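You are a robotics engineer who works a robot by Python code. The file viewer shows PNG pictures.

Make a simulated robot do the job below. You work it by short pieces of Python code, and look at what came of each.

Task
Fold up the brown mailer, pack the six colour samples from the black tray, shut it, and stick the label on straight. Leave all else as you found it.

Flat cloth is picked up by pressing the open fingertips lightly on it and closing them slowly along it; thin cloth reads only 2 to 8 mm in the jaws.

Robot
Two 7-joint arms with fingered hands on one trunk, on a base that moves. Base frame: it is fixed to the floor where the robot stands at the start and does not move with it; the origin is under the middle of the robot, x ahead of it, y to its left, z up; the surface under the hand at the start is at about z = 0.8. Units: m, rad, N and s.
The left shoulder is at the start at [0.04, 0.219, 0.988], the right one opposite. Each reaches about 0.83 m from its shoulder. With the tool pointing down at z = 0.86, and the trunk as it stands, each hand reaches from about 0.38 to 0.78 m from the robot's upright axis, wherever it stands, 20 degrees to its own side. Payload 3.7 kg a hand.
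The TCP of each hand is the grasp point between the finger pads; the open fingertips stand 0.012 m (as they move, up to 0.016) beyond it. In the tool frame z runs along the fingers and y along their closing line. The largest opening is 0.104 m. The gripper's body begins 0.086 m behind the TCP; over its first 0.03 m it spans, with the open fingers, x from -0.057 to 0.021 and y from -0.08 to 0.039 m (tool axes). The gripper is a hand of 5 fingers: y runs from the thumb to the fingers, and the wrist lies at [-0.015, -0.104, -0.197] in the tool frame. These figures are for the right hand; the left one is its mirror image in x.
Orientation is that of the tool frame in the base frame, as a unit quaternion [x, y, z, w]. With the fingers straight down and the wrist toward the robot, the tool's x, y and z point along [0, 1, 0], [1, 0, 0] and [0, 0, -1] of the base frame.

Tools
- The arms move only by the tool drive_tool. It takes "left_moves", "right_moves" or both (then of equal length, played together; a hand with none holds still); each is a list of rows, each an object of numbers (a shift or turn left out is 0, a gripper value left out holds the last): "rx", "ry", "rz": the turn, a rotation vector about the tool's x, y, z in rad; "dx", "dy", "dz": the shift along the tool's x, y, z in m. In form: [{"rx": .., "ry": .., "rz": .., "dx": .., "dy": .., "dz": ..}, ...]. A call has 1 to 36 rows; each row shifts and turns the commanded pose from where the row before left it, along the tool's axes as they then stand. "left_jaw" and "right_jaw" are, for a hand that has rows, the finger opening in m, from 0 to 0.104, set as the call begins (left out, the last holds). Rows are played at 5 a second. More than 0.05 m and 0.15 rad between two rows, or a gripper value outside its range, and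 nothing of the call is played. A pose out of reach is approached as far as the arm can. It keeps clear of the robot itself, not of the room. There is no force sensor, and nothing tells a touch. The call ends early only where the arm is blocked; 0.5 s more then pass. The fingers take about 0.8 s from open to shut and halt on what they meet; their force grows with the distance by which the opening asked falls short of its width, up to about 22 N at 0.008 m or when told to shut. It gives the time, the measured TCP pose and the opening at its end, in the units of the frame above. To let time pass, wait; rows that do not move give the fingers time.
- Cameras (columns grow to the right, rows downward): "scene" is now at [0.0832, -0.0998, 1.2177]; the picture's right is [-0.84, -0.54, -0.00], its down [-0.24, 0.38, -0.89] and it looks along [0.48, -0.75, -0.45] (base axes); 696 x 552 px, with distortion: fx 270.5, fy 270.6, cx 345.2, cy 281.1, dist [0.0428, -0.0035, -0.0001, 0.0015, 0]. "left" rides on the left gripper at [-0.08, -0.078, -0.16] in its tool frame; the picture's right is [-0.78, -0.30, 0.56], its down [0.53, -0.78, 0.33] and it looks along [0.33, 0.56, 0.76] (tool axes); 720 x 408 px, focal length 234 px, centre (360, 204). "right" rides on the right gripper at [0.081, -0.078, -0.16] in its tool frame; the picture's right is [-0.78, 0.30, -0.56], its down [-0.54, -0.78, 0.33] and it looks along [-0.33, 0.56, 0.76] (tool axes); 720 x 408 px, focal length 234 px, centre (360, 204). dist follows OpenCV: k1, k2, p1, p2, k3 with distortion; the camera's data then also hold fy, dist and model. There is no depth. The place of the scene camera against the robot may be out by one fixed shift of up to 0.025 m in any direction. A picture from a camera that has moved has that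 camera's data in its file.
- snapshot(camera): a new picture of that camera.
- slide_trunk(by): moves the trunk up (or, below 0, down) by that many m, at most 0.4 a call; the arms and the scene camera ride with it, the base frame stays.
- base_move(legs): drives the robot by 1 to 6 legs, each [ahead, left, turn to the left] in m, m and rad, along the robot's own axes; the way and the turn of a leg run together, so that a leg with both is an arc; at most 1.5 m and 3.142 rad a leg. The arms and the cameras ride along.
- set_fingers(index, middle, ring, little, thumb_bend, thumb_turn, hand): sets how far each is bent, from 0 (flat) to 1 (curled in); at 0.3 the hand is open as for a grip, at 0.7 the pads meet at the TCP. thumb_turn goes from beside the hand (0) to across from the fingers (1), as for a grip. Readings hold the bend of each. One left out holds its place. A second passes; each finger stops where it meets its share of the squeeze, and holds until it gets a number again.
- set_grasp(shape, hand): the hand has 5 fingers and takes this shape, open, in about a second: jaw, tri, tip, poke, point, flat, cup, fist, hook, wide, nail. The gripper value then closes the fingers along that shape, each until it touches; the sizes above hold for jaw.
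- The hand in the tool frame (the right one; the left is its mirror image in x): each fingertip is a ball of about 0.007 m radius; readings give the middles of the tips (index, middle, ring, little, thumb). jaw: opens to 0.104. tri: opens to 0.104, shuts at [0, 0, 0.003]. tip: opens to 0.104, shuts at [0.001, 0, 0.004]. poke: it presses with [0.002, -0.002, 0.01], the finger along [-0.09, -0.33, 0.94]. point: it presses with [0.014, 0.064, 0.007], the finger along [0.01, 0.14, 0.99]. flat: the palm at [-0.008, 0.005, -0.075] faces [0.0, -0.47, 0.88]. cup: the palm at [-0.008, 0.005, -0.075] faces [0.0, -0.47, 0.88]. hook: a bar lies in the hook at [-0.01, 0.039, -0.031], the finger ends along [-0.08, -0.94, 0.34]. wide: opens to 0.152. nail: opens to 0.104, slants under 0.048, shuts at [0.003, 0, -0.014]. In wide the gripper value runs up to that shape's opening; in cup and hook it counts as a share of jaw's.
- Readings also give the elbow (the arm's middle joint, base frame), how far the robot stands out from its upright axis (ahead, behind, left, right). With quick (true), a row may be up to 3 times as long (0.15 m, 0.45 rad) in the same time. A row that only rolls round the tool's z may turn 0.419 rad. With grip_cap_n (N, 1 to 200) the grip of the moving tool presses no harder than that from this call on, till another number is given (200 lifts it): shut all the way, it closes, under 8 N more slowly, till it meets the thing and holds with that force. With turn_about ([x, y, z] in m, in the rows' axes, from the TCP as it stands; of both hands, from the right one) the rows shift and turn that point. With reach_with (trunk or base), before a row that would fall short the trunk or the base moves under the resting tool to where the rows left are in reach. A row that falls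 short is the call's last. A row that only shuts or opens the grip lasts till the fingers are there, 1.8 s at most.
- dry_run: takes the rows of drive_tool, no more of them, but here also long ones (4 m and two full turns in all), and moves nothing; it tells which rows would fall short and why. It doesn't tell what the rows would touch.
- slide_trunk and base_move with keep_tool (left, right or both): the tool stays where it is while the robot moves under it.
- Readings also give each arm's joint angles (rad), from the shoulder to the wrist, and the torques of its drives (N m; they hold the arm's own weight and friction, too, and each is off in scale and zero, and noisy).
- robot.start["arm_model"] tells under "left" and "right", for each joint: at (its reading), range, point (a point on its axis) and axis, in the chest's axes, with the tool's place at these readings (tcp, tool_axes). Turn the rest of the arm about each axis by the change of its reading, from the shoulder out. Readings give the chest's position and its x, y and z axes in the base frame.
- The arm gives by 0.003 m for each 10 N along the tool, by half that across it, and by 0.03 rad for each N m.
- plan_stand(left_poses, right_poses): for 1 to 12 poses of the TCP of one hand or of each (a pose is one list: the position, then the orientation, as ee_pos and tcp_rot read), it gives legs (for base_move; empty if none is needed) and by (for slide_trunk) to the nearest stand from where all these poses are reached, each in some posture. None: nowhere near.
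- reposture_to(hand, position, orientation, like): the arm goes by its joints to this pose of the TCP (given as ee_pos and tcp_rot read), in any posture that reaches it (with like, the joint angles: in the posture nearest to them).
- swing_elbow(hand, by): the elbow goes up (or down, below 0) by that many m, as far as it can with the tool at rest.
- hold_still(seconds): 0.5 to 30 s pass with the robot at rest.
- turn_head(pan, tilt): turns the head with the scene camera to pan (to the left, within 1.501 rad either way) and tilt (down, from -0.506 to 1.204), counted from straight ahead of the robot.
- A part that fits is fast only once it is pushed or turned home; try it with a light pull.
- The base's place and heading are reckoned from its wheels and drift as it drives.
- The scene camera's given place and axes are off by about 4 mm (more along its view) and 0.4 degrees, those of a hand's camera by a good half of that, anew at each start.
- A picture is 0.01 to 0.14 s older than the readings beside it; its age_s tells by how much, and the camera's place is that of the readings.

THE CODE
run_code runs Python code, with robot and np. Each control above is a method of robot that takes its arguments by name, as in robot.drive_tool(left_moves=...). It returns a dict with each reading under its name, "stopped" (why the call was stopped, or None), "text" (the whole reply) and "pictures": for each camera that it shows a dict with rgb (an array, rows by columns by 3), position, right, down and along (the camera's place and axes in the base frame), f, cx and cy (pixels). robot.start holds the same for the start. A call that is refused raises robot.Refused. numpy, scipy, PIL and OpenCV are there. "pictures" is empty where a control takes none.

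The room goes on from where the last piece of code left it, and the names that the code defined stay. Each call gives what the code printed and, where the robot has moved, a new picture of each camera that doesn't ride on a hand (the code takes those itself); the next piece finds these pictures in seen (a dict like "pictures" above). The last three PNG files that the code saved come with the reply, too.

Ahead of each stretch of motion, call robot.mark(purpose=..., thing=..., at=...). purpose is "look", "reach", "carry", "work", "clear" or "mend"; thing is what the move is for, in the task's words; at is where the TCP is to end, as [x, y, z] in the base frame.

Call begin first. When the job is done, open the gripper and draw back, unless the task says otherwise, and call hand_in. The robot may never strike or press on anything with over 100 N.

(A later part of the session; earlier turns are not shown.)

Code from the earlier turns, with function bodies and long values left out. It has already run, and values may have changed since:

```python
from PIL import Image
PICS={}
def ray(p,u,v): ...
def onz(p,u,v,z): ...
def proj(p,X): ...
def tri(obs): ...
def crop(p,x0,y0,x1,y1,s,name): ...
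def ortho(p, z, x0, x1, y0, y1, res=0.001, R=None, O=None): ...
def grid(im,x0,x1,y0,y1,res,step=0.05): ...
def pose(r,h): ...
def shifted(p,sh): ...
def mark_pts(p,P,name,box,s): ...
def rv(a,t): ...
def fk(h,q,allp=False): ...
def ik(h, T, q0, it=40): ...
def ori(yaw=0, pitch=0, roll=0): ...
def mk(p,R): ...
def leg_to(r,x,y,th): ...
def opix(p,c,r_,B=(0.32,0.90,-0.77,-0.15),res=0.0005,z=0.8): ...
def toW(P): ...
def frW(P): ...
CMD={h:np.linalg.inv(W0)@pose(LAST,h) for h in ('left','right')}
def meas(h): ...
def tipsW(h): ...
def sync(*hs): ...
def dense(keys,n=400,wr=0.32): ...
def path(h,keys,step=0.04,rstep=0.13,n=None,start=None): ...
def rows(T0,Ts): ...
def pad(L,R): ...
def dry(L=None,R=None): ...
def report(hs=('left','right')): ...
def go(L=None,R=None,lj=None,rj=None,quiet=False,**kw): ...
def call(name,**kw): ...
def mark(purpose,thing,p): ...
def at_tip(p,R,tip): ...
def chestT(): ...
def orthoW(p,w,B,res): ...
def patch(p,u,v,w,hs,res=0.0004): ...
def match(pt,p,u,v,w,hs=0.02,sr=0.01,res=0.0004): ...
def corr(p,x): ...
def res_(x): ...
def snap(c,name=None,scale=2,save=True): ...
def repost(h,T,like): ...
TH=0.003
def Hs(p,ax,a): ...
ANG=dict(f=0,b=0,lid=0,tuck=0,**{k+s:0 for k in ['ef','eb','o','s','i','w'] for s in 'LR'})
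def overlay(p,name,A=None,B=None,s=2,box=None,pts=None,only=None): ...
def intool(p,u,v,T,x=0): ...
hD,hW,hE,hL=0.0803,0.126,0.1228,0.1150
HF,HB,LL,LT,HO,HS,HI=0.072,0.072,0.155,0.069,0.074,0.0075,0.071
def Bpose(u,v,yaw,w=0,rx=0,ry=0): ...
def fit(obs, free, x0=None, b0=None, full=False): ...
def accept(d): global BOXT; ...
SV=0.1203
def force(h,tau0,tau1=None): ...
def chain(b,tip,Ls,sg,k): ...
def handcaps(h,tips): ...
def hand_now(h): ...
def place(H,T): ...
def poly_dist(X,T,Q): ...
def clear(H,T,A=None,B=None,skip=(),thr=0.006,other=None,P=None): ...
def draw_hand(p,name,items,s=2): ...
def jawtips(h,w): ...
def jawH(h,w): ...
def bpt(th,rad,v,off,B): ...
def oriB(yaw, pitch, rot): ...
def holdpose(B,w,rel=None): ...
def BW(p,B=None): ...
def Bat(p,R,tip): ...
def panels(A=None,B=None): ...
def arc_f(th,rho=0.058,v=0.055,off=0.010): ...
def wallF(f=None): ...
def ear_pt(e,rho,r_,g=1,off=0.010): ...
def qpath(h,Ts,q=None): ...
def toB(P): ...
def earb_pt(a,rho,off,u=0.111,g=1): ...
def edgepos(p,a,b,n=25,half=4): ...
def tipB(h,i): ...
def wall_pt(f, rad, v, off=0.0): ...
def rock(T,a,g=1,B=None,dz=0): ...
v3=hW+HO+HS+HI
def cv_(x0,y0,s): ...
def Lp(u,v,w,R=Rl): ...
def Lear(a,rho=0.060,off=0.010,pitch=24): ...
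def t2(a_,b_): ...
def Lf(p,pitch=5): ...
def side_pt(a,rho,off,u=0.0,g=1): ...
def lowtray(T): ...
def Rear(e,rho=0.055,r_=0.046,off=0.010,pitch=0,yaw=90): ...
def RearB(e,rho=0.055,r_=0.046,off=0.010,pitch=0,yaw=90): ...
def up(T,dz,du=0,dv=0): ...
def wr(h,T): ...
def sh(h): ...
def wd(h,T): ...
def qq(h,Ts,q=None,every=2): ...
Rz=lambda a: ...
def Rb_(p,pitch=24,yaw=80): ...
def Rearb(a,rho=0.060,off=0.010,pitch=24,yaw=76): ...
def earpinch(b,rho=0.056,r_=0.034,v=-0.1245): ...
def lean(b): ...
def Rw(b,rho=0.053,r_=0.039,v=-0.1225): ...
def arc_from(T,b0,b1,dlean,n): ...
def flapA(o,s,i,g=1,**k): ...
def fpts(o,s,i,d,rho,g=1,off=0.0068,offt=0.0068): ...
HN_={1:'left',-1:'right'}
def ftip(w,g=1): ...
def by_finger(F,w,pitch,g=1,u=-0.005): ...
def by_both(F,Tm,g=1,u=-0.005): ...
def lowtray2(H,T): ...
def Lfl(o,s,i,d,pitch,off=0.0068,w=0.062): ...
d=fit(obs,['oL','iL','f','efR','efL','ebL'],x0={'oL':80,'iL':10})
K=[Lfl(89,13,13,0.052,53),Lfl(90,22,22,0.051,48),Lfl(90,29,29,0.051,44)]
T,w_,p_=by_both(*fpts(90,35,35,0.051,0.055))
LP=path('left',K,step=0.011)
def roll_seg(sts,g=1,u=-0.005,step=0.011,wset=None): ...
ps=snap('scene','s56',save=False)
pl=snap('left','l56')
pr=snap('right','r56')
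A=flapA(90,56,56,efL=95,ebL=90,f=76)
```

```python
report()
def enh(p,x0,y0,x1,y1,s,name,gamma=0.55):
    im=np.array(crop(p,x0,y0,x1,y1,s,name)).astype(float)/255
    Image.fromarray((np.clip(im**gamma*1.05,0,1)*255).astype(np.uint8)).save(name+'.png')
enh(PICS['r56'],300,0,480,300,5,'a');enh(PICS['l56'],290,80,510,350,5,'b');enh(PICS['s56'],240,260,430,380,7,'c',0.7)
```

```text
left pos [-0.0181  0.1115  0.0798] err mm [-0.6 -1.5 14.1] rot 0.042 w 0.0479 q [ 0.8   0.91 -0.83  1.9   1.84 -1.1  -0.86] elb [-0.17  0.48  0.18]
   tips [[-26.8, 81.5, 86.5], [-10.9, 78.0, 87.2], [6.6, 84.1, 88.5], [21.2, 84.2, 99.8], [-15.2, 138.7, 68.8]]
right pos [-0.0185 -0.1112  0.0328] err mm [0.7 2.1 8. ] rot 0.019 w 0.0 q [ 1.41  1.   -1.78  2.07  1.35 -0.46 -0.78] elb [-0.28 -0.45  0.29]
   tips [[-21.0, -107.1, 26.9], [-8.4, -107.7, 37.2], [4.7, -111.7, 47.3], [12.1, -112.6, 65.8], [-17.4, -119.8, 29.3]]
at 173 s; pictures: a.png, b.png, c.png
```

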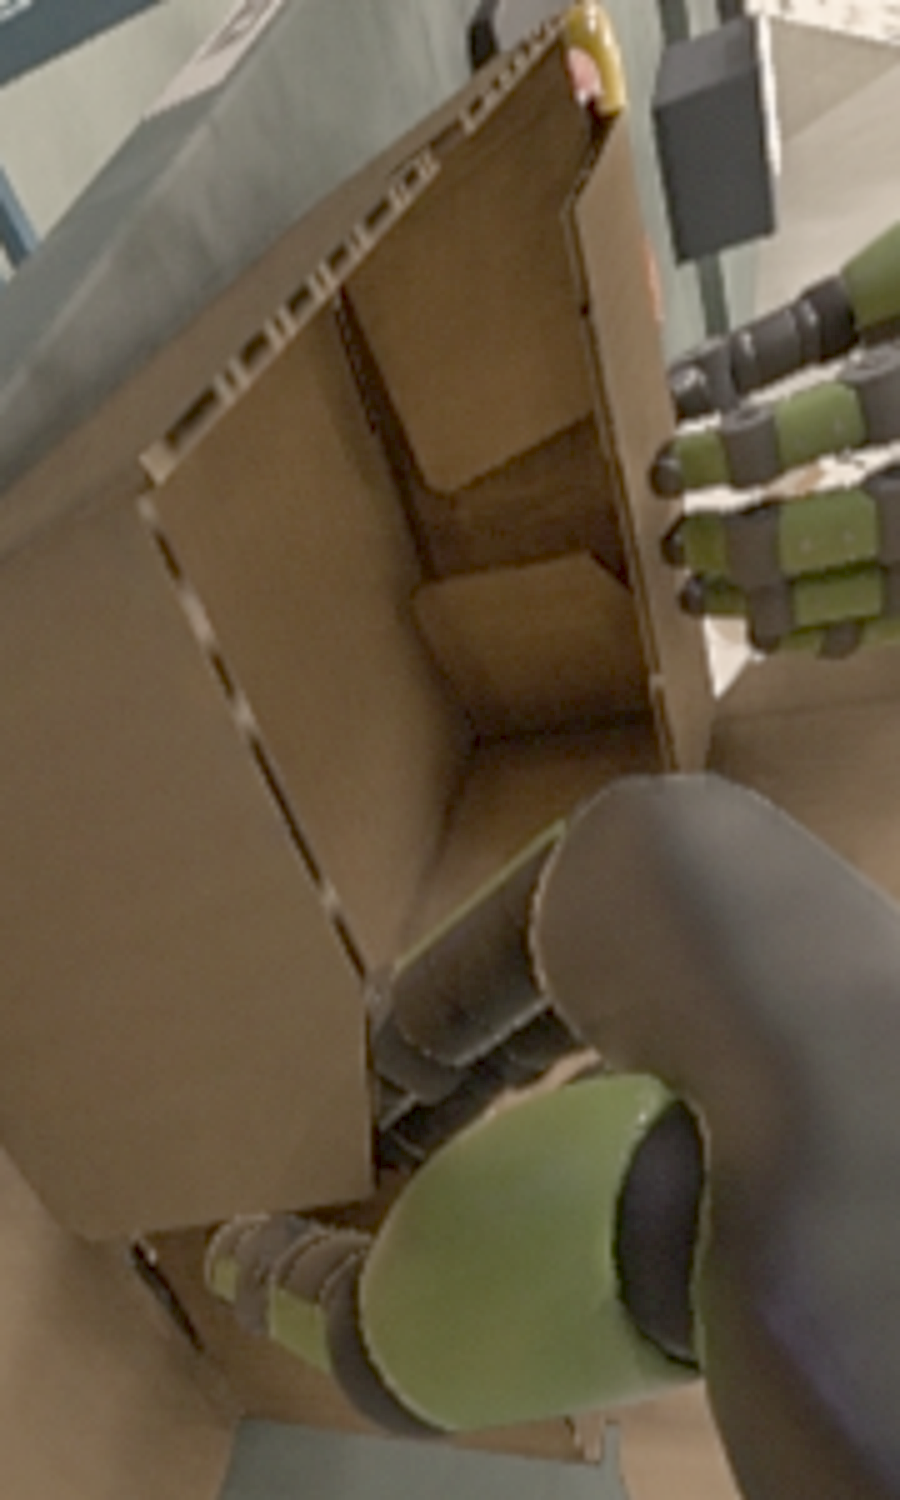

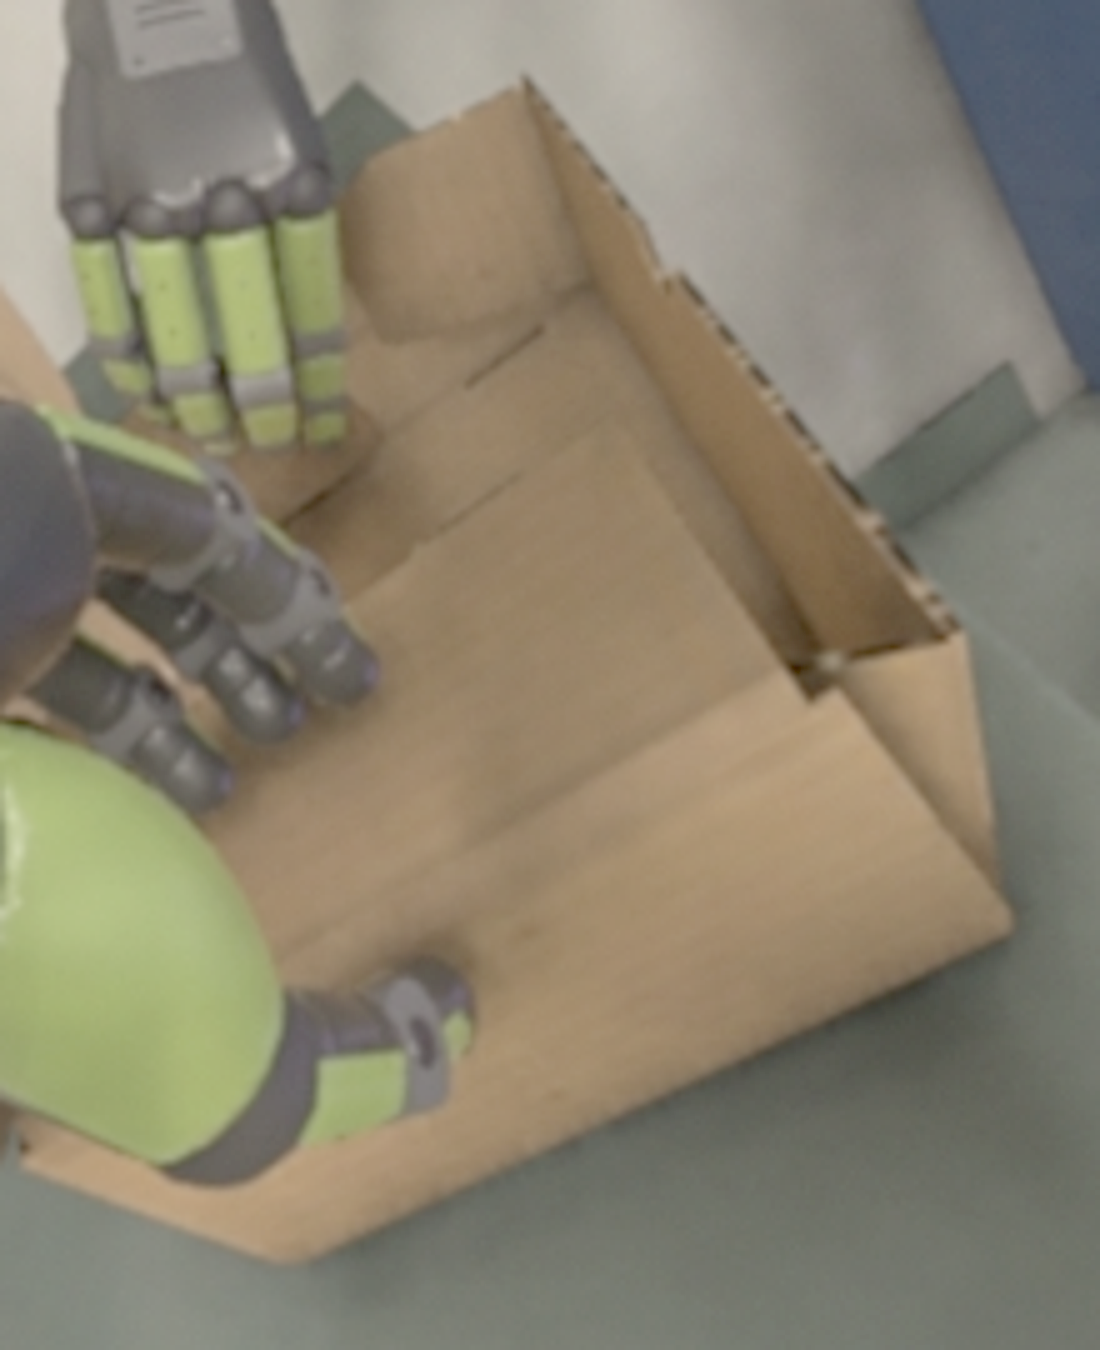

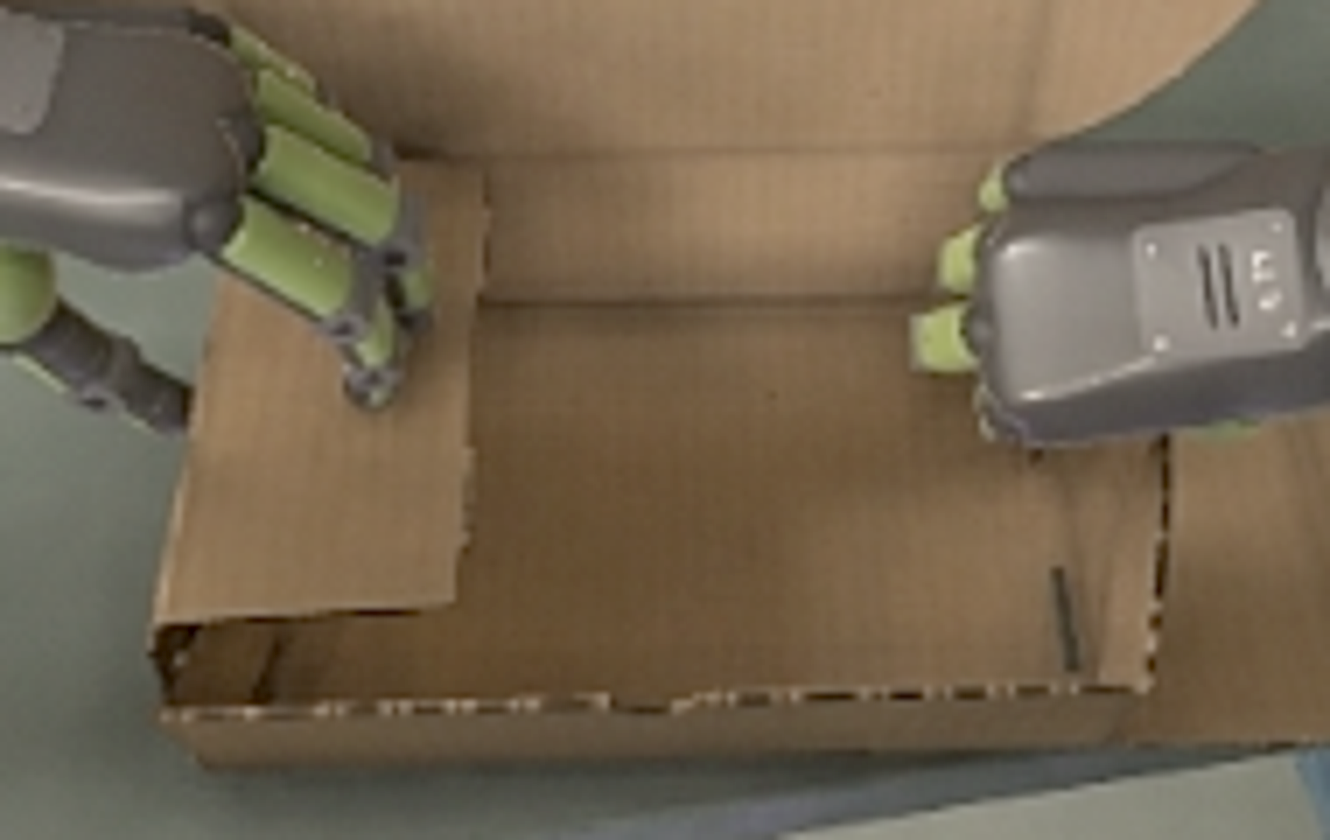

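```python
ca=cv_(300,0,5);cb=cv_(290,80,5);cc=cv_(240,260,7)
obs=[('l56','iL',(-0.0737,v3,0),*cb(622,425)),('l56','oL',(-hD,hW+HO,0),*cb(838,690)),('l56','oL',(-hD,hW,0),*cb(1014,925)),('l56','oL',(hD,hW,0),*cb(287,1265)),('l56','oL',(hD,hW+HO,0),*cb(22,1163)),('l56','f',(-hD-HF,hE),*cb(957,632)),('l56','f',(-hD-HF,-hE),*cb(525,78)),
('r56','iL',(-0.0737,v3),*ca(568,208)),('r56','efL',(-hD-0.003,hE+0.075,TH),*ca(433,497)),('r56','ebL',(hD+0.003,hE+0.075,TH),*ca(410,585)),('r56','ebL',(hD+0.054,hE+0.075,TH),*ca(592,552)),('r56','f',(-hD-HF,-hE),*ca(148,470)),
('s56','iL',(-0.0737,v3,0),*cc(455,603)),('s56','iL',(0.0737,v3,0),*cc(483,165)),('s56','f',(-hD-HF,hE),*cc(165,717)),('s56','f',(-hD-HF,-hE),*cc(1150,688)),('s56','base',(-0.0265,-SV,TH),*cc(1058,567)),('s56','base',(-0.0585,-SV,TH),*cc(1073,670))]
d=fit(obs,['u','v','yaw','w','oL','sL','iL','f','efL','ebL'],x0={'oL':92,'sL':45,'iL':45,'ebL':100,'efL':95})
Bt=Bpose(d['u'],d['v'],d['yaw'],d['w']);At={k:d[k] for k in d if k in ANG}
P=panels(At,np.eye(4))
for n in ['oL','sL','iL','efL','ebL']:print(n,np.round(P[n][1]*1e3,1).tolist())
overlay(PICS['r56'],'a',A=At,B=Bt,s=6,box=(340,0,480,180),only=['iL','efL','ebL','oL']);overlay(PICS['l56'],'b',A=At,B=Bt,s=5,box=(290,130,510,350),only=['iL','sL','efL','ebL','oL','f'])
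```

```text
{'u': -0.0253, 'v': 0.0044, 'yaw': -6.8959, 'w': -0.001, 'oL': 92.2115, 'sL': 23.3827, 'iL': 69.6959, 'f': 77.9376, 'efL': 107.5767, 'ebL': 108.4572} res [ 0.8 -0.6  0.4  0.6  2.   1.4  0.7  0.9 -1.  -1.   0.  -1.4  0.3 -1.6
 -0.1  1.   0.6  1.6  0.5  0.5  0.  -0.4 -0.8  0.5 -0.9 -0.6  0.3 -0.9
 -1.3 -1.9  0.4 -0.9  0.9 -0.   1.1 -0.5]
oL [[-80.3, 127.5, 3.1], [-80.3, 124.6, 77.0], [80.3, 124.6, 77.0], [80.3, 127.5, 3.1]]
sL [[-77.0, 124.6, 77.0], [-77.0, 121.4, 83.8], [77.0, 121.4, 83.8], [77.0, 124.6, 77.0]]
iL [[-77.0, 121.4, 83.8], [-73.7, 52.7, 77.4], [73.7, 52.7, 77.4], [77.0, 121.4, 83.8]]
efL [[-80.3, 124.2, 5.1], [-10.6, 101.6, 21.0], [-21.2, 101.6, 70.8], [-46.3, 108.8, 78.8], [-94.5, 124.2, 71.5]]
ebL [[79.9, 124.2, 5.0], [8.8, 100.5, 7.9], [10.1, 100.5, 58.9], [33.2, 108.1, 71.3], [81.7, 124.2, 73.0]]
at 173 s; pictures: a.png, b.png
```

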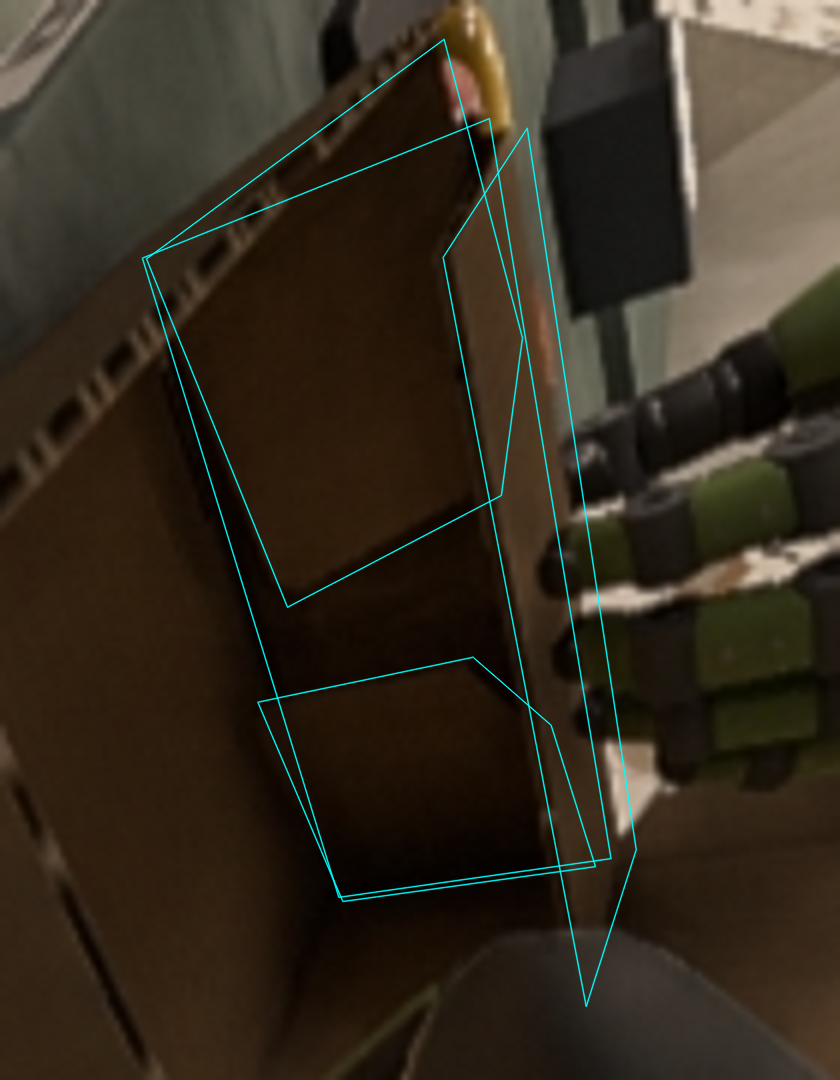

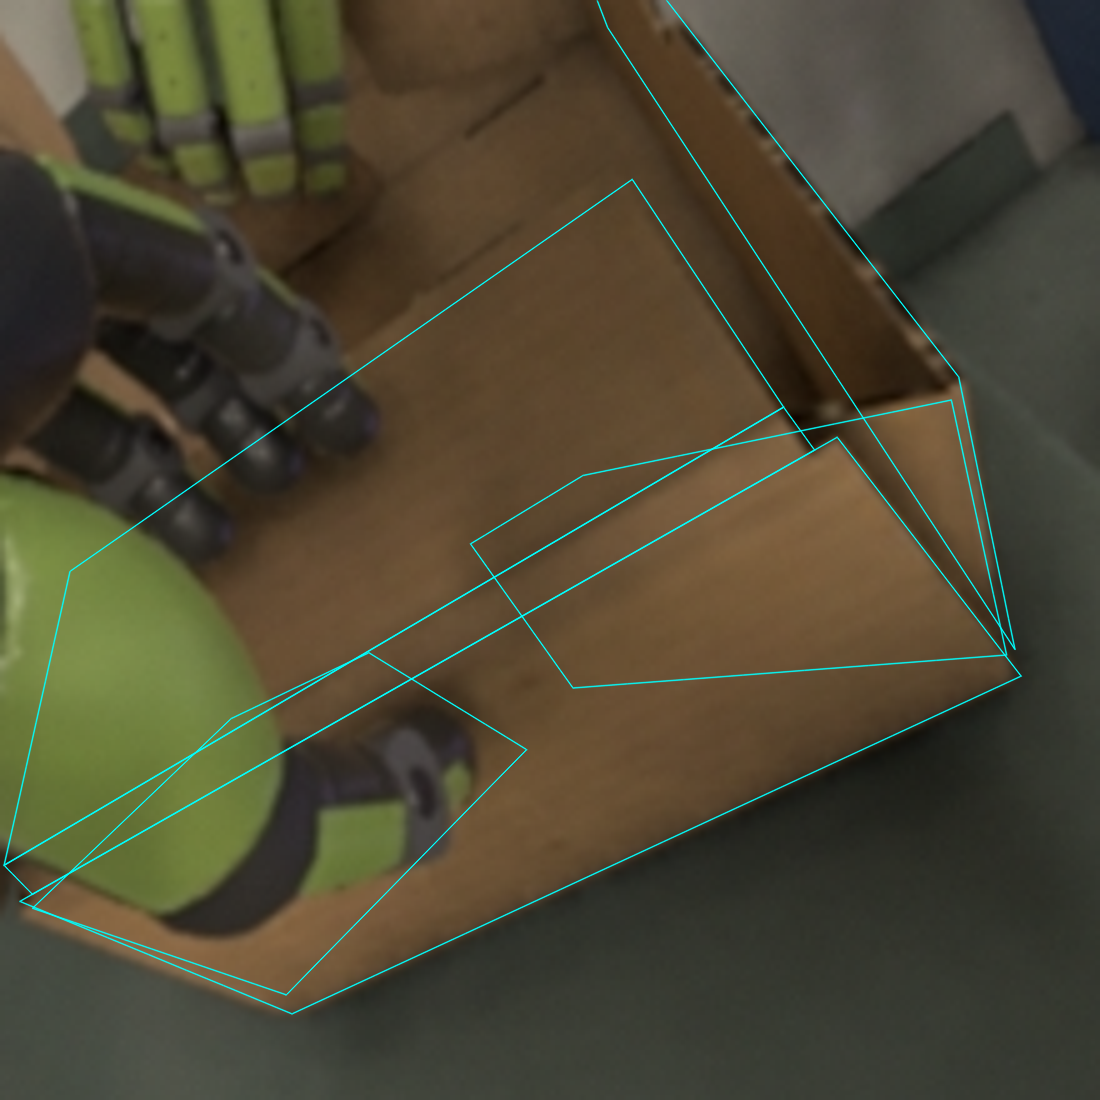

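```python
accept({k:d[k] for k in ['u','v','yaw','f']})
T1,w1,p1=by_both(*fpts(89,24,56,0.048,0.060,offt=0.008));T2,w2,p2=by_both(*fpts(85,26,46,0.048,0.058,offt=0.008));print(w1,p1,w2,p2)
mark('mend','brown mailer, left inner wall',T2[:3,3])
go(L=path('left',[T1,T2],step=0.009,rstep=0.1),lj=round(w2,3))
print([np.round(tipB('left',i)*1e3,1) for i in range(5)])
ps=snap('scene','s57',save=False);pl=snap('left','l57',save=False);pr=snap('right','r57',save=False)
A=flapA(85,26,46,efL=88,ebL=88)
overlay(pr,'a',A=A,s=6,box=(340,0,500,180),only=['iL','efL','ebL','oL']);overlay(pl,'b',A=A,s=4,box=(270,130,540,380),only=['iL','sL','efL','ebL','oL','f']);overlay(ps,'c',A=A,s=7,box=(240,260,430,380),only=['iL','f'])
```

```text
0.05398776706980393 34.50681002353143 0.05677174929175855 45.00728180847885
left pos [-0.0163  0.1216  0.0835] err mm [-0.2 -0.8 -2.7] rot 0.005 w 0.0577 q [ 0.46  0.88 -0.57  1.74  2.34 -1.08 -1.4 ] elb [-0.22  0.49  0.14]
   tips [[-25.6, 94.2, 105.9], [-9.6, 92.2, 105.9], [8.9, 92.6, 109.2], [23.6, 98.3, 120.1], [-14.0, 145.2, 55.0]]
[array([-11. ,  89.1, 107.4]), array([  5.1,  89.1, 107.4]), array([ 23.4,  91.6, 110.7]), array([ 37.3,  99.1, 121.6]), array([ -5.7, 141.1,  56.5])]
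at 176 s; pictures: scene, a.png, b.png, c.png
```

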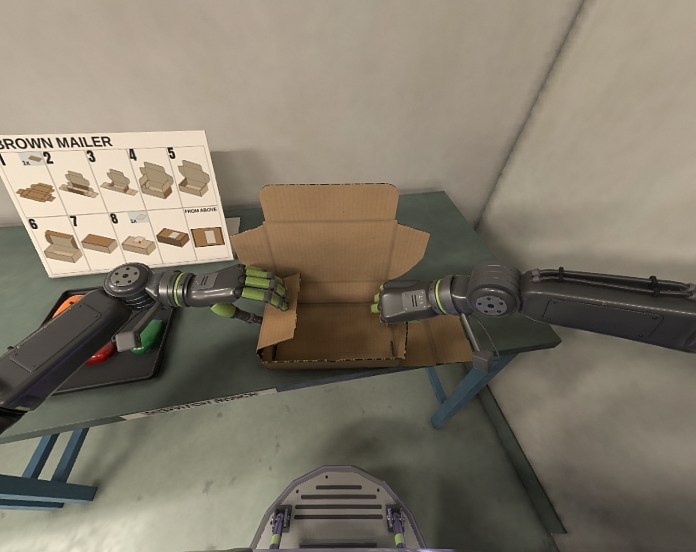

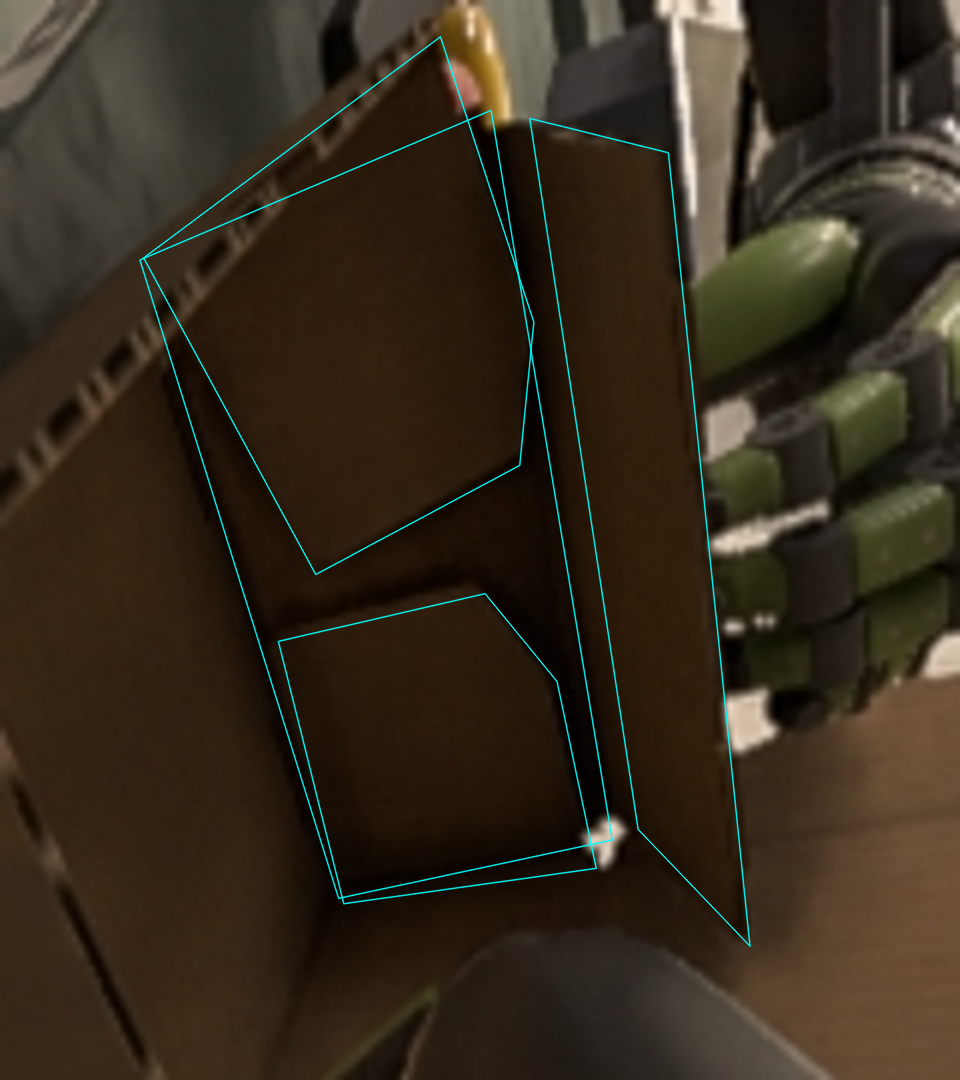

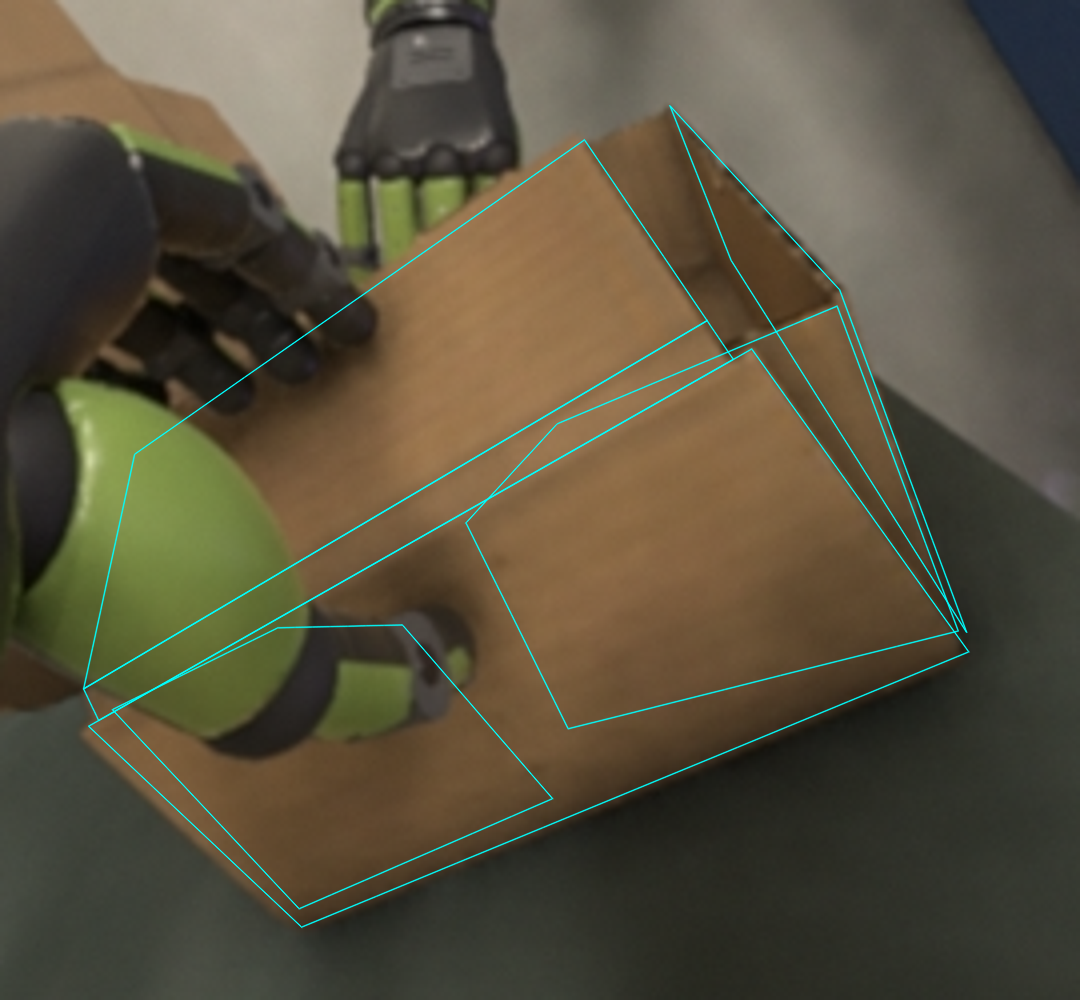

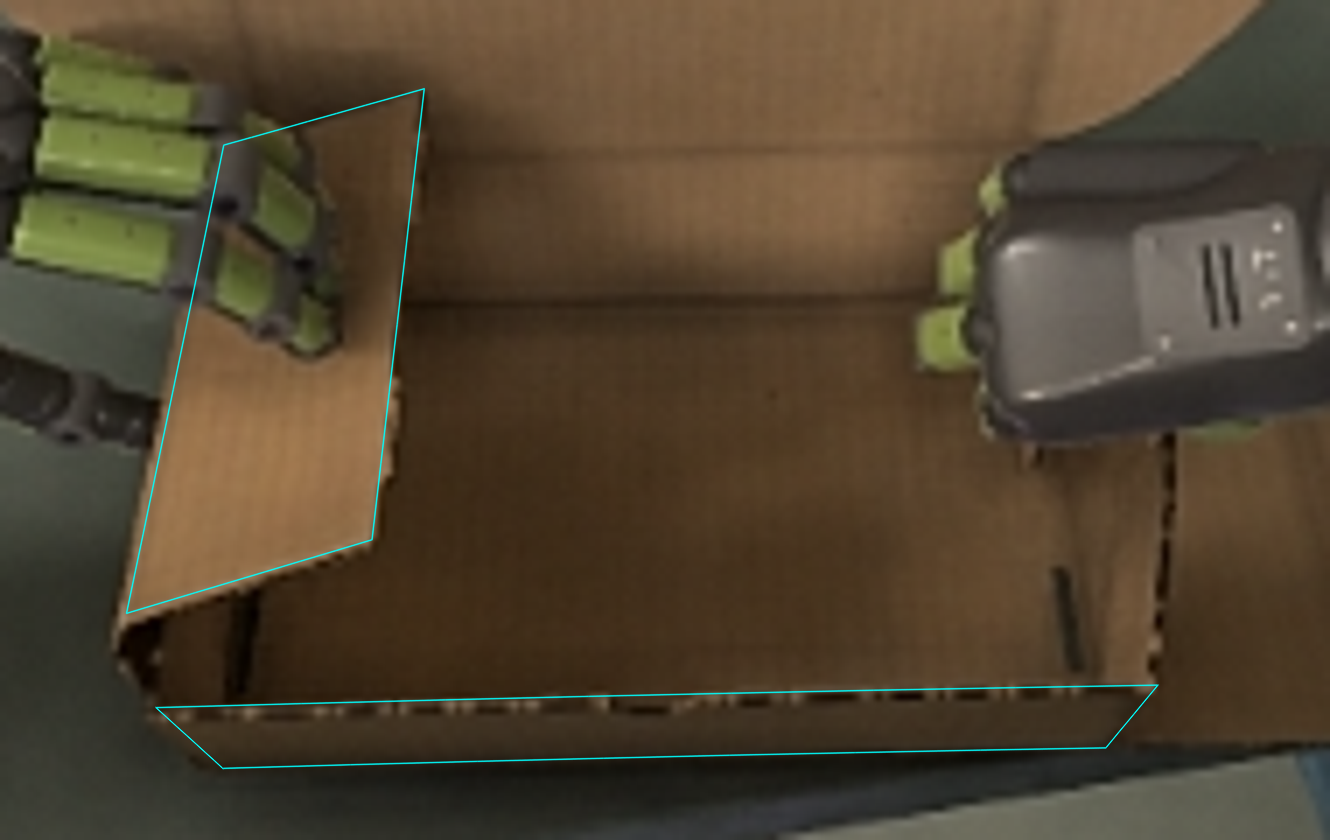

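```python
def roll_seg(sts,g=1,u=-0.005,step=0.011,wset=None,offt=0.0075):
    h=HN_[g];Ts=[by_both(*fpts(*st,g=g,offt=offt),g=g,u=u) for st in sts]
    w=Ts[-1][1] if wset is None else wset
    P=path(h,[t[0] for t in Ts],step=step,rstep=0.1);print('opening',round(w,4),round(Ts[-1][1],4),'pitch',round(Ts[-1][2],1),len(P),'rows')
    go(L=P,lj=w) if g>0 else go(R=P,rj=w)
    print([np.round(tipB(h,i)*1e3,1) for i in range(5)])
mark('work','brown mailer, left inner wall',by_both(*fpts(88,35,85,0.046,0.055))[0][:3,3])
roll_seg([(86,30,65,0.048,0.058),(87,33,80,0.047,0.056)],wset=0.051)
ps=snap('scene','s58',save=False);pl=snap('left','l58',save=False);pr=snap('right','r58',save=False)
A=flapA(87,33,80,efL=90,ebL=89)
overlay(pr,'a',A=A,s=6,box=(340,0,500,180),only=['iL','efL','ebL','oL']);overlay(pl,'b',A=A,s=4,box=(270,130,540,380),only=['iL','sL','oL','f']);overlay(ps,'c',A=A,s=7,box=(240,260,430,380),only=['iL','f'])
```

```text
opening 0.051 0.0457 pitch 16.8 5 rows
left pos [-0.0176  0.1126  0.0737] err mm [-0.6 -2.2  5. ] rot 0.016 w 0.0441 q [ 0.81  0.92 -0.86  1.89  1.87 -1.08 -0.89] elb [-0.18  0.49  0.18]
   tips [[-27.0, 86.2, 78.6], [-10.4, 80.3, 78.5], [7.8, 86.6, 80.5], [22.3, 86.9, 92.8], [-14.7, 137.9, 62.4]]
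[array([-11.5,  81. ,  80.1]), array([ 5.7, 77.2, 80. ]), array([23. , 85.6, 82. ]), array([37.4, 87.6, 94.3]), array([ -5.5, 133.8,  63.9])]
at 177 s; pictures: scene, a.png, b.png, c.png
```

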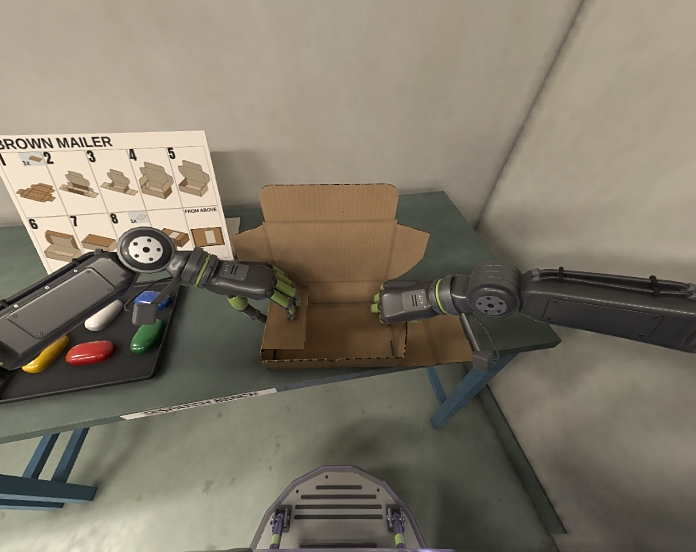

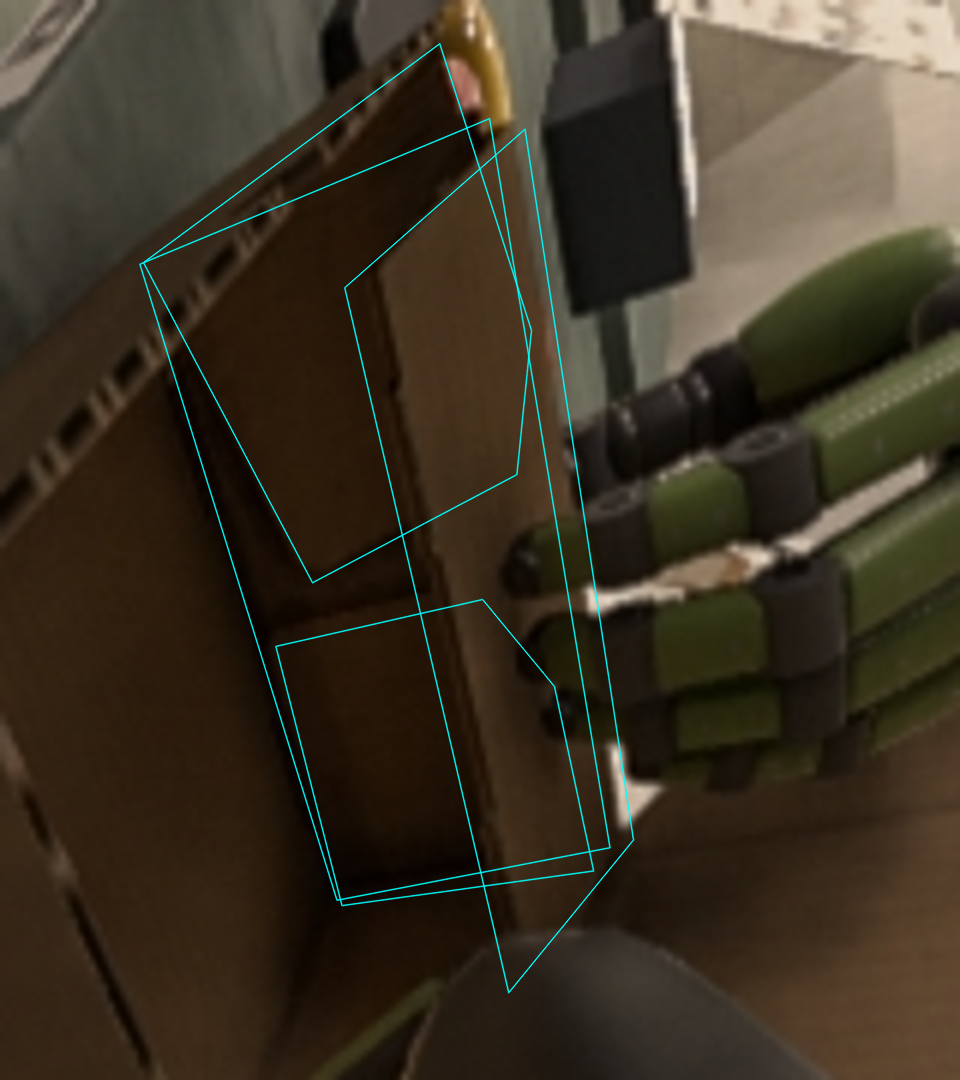

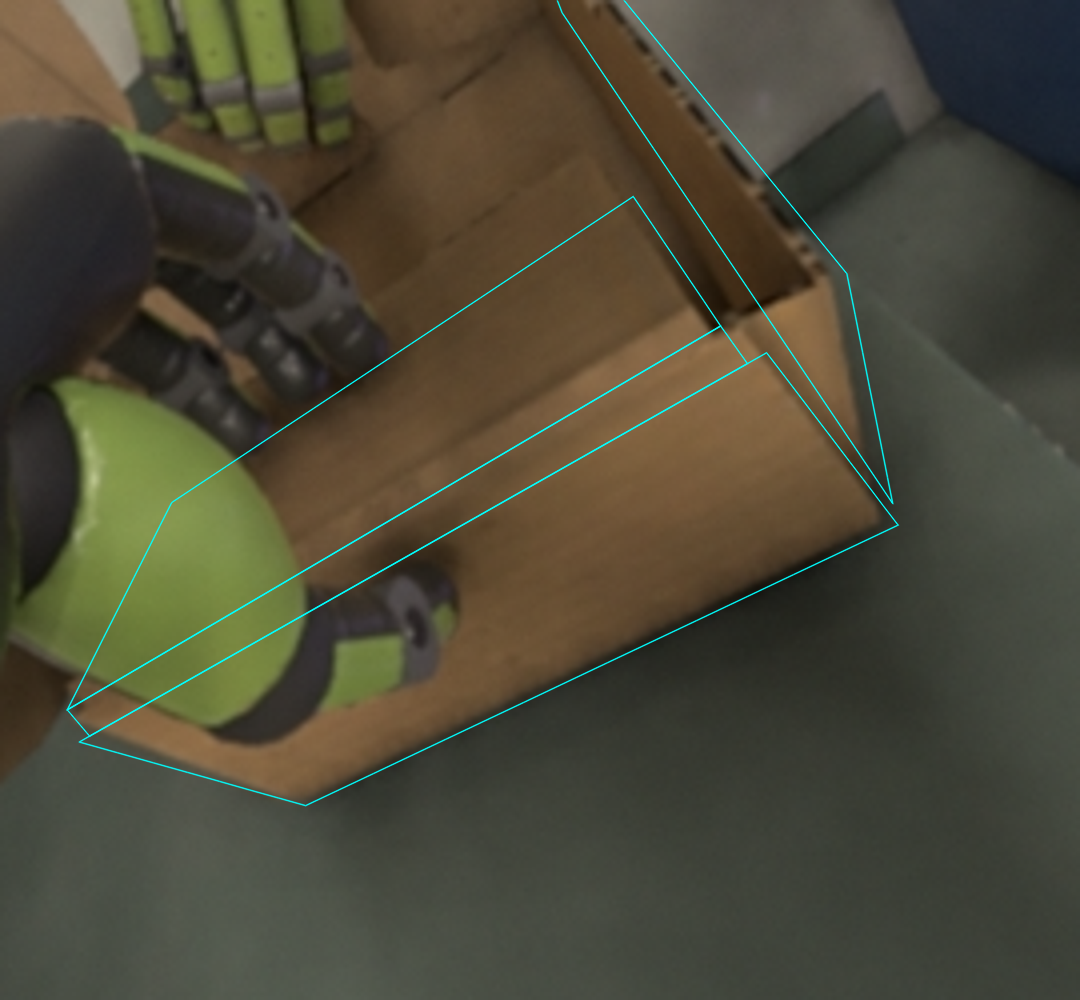

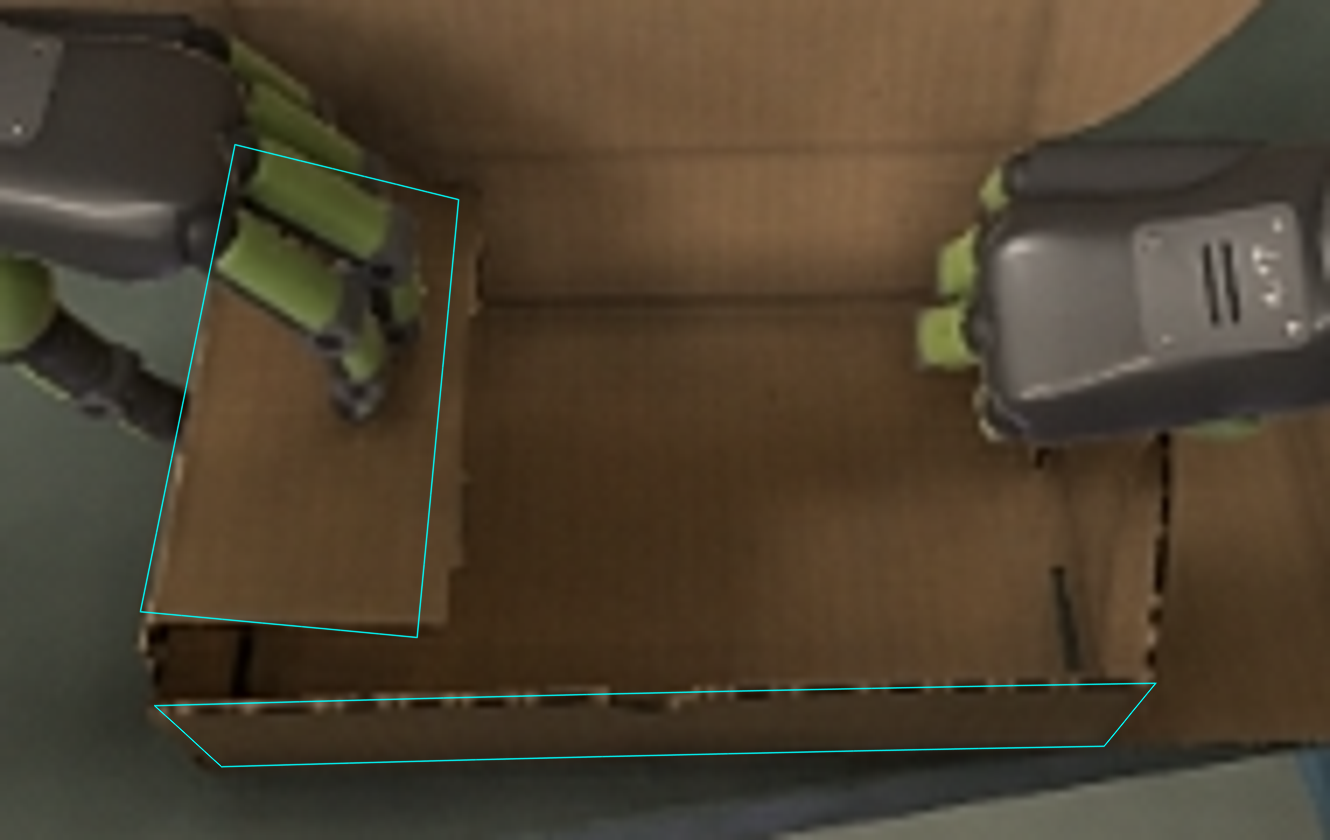

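```python
roll_seg([(88,36,88,0.045,0.054),(88,40,96,0.044,0.052)],wset=0.037)
ps=snap('scene','s59',save=False);pl=snap('left','l59',save=False);pr=snap('right','r59',save=False)
A=flapA(89,40,96,efL=90,ebL=89)
overlay(pr,'a',A=A,s=6,box=(340,0,500,180),only=['iL']);overlay(pl,'b',A=A,s=4,box=(270,130,540,380),only=['iL','sL','oL','f']);overlay(ps,'c',A=A,s=7,box=(240,260,430,380),only=['iL','f'])
```

```text
opening 0.037 0.0351 pitch 5.3 3 rows
left pos [-0.0178  0.1118  0.0725] err mm [-1.1 -5.4 14. ] rot 0.046 w 0.0397 q [ 0.92  0.88 -0.94  1.92  1.71 -1.18 -0.71] elb [-0.15  0.47  0.19]
   tips [[-26.5, 86.4, 72.3], [-10.5, 81.0, 73.7], [6.0, 87.4, 75.4], [21.7, 85.3, 88.1], [-14.8, 137.4, 65.9]]
[array([-11.1,  81.3,  73.8]), array([ 5.5, 77.8, 75.2]), array([21.2, 86.1, 76.9]), array([37. , 85.9, 89.6]), array([ -5.6, 133.3,  67.4])]
at 178 s; pictures: scene, a.png, b.png, c.png
```

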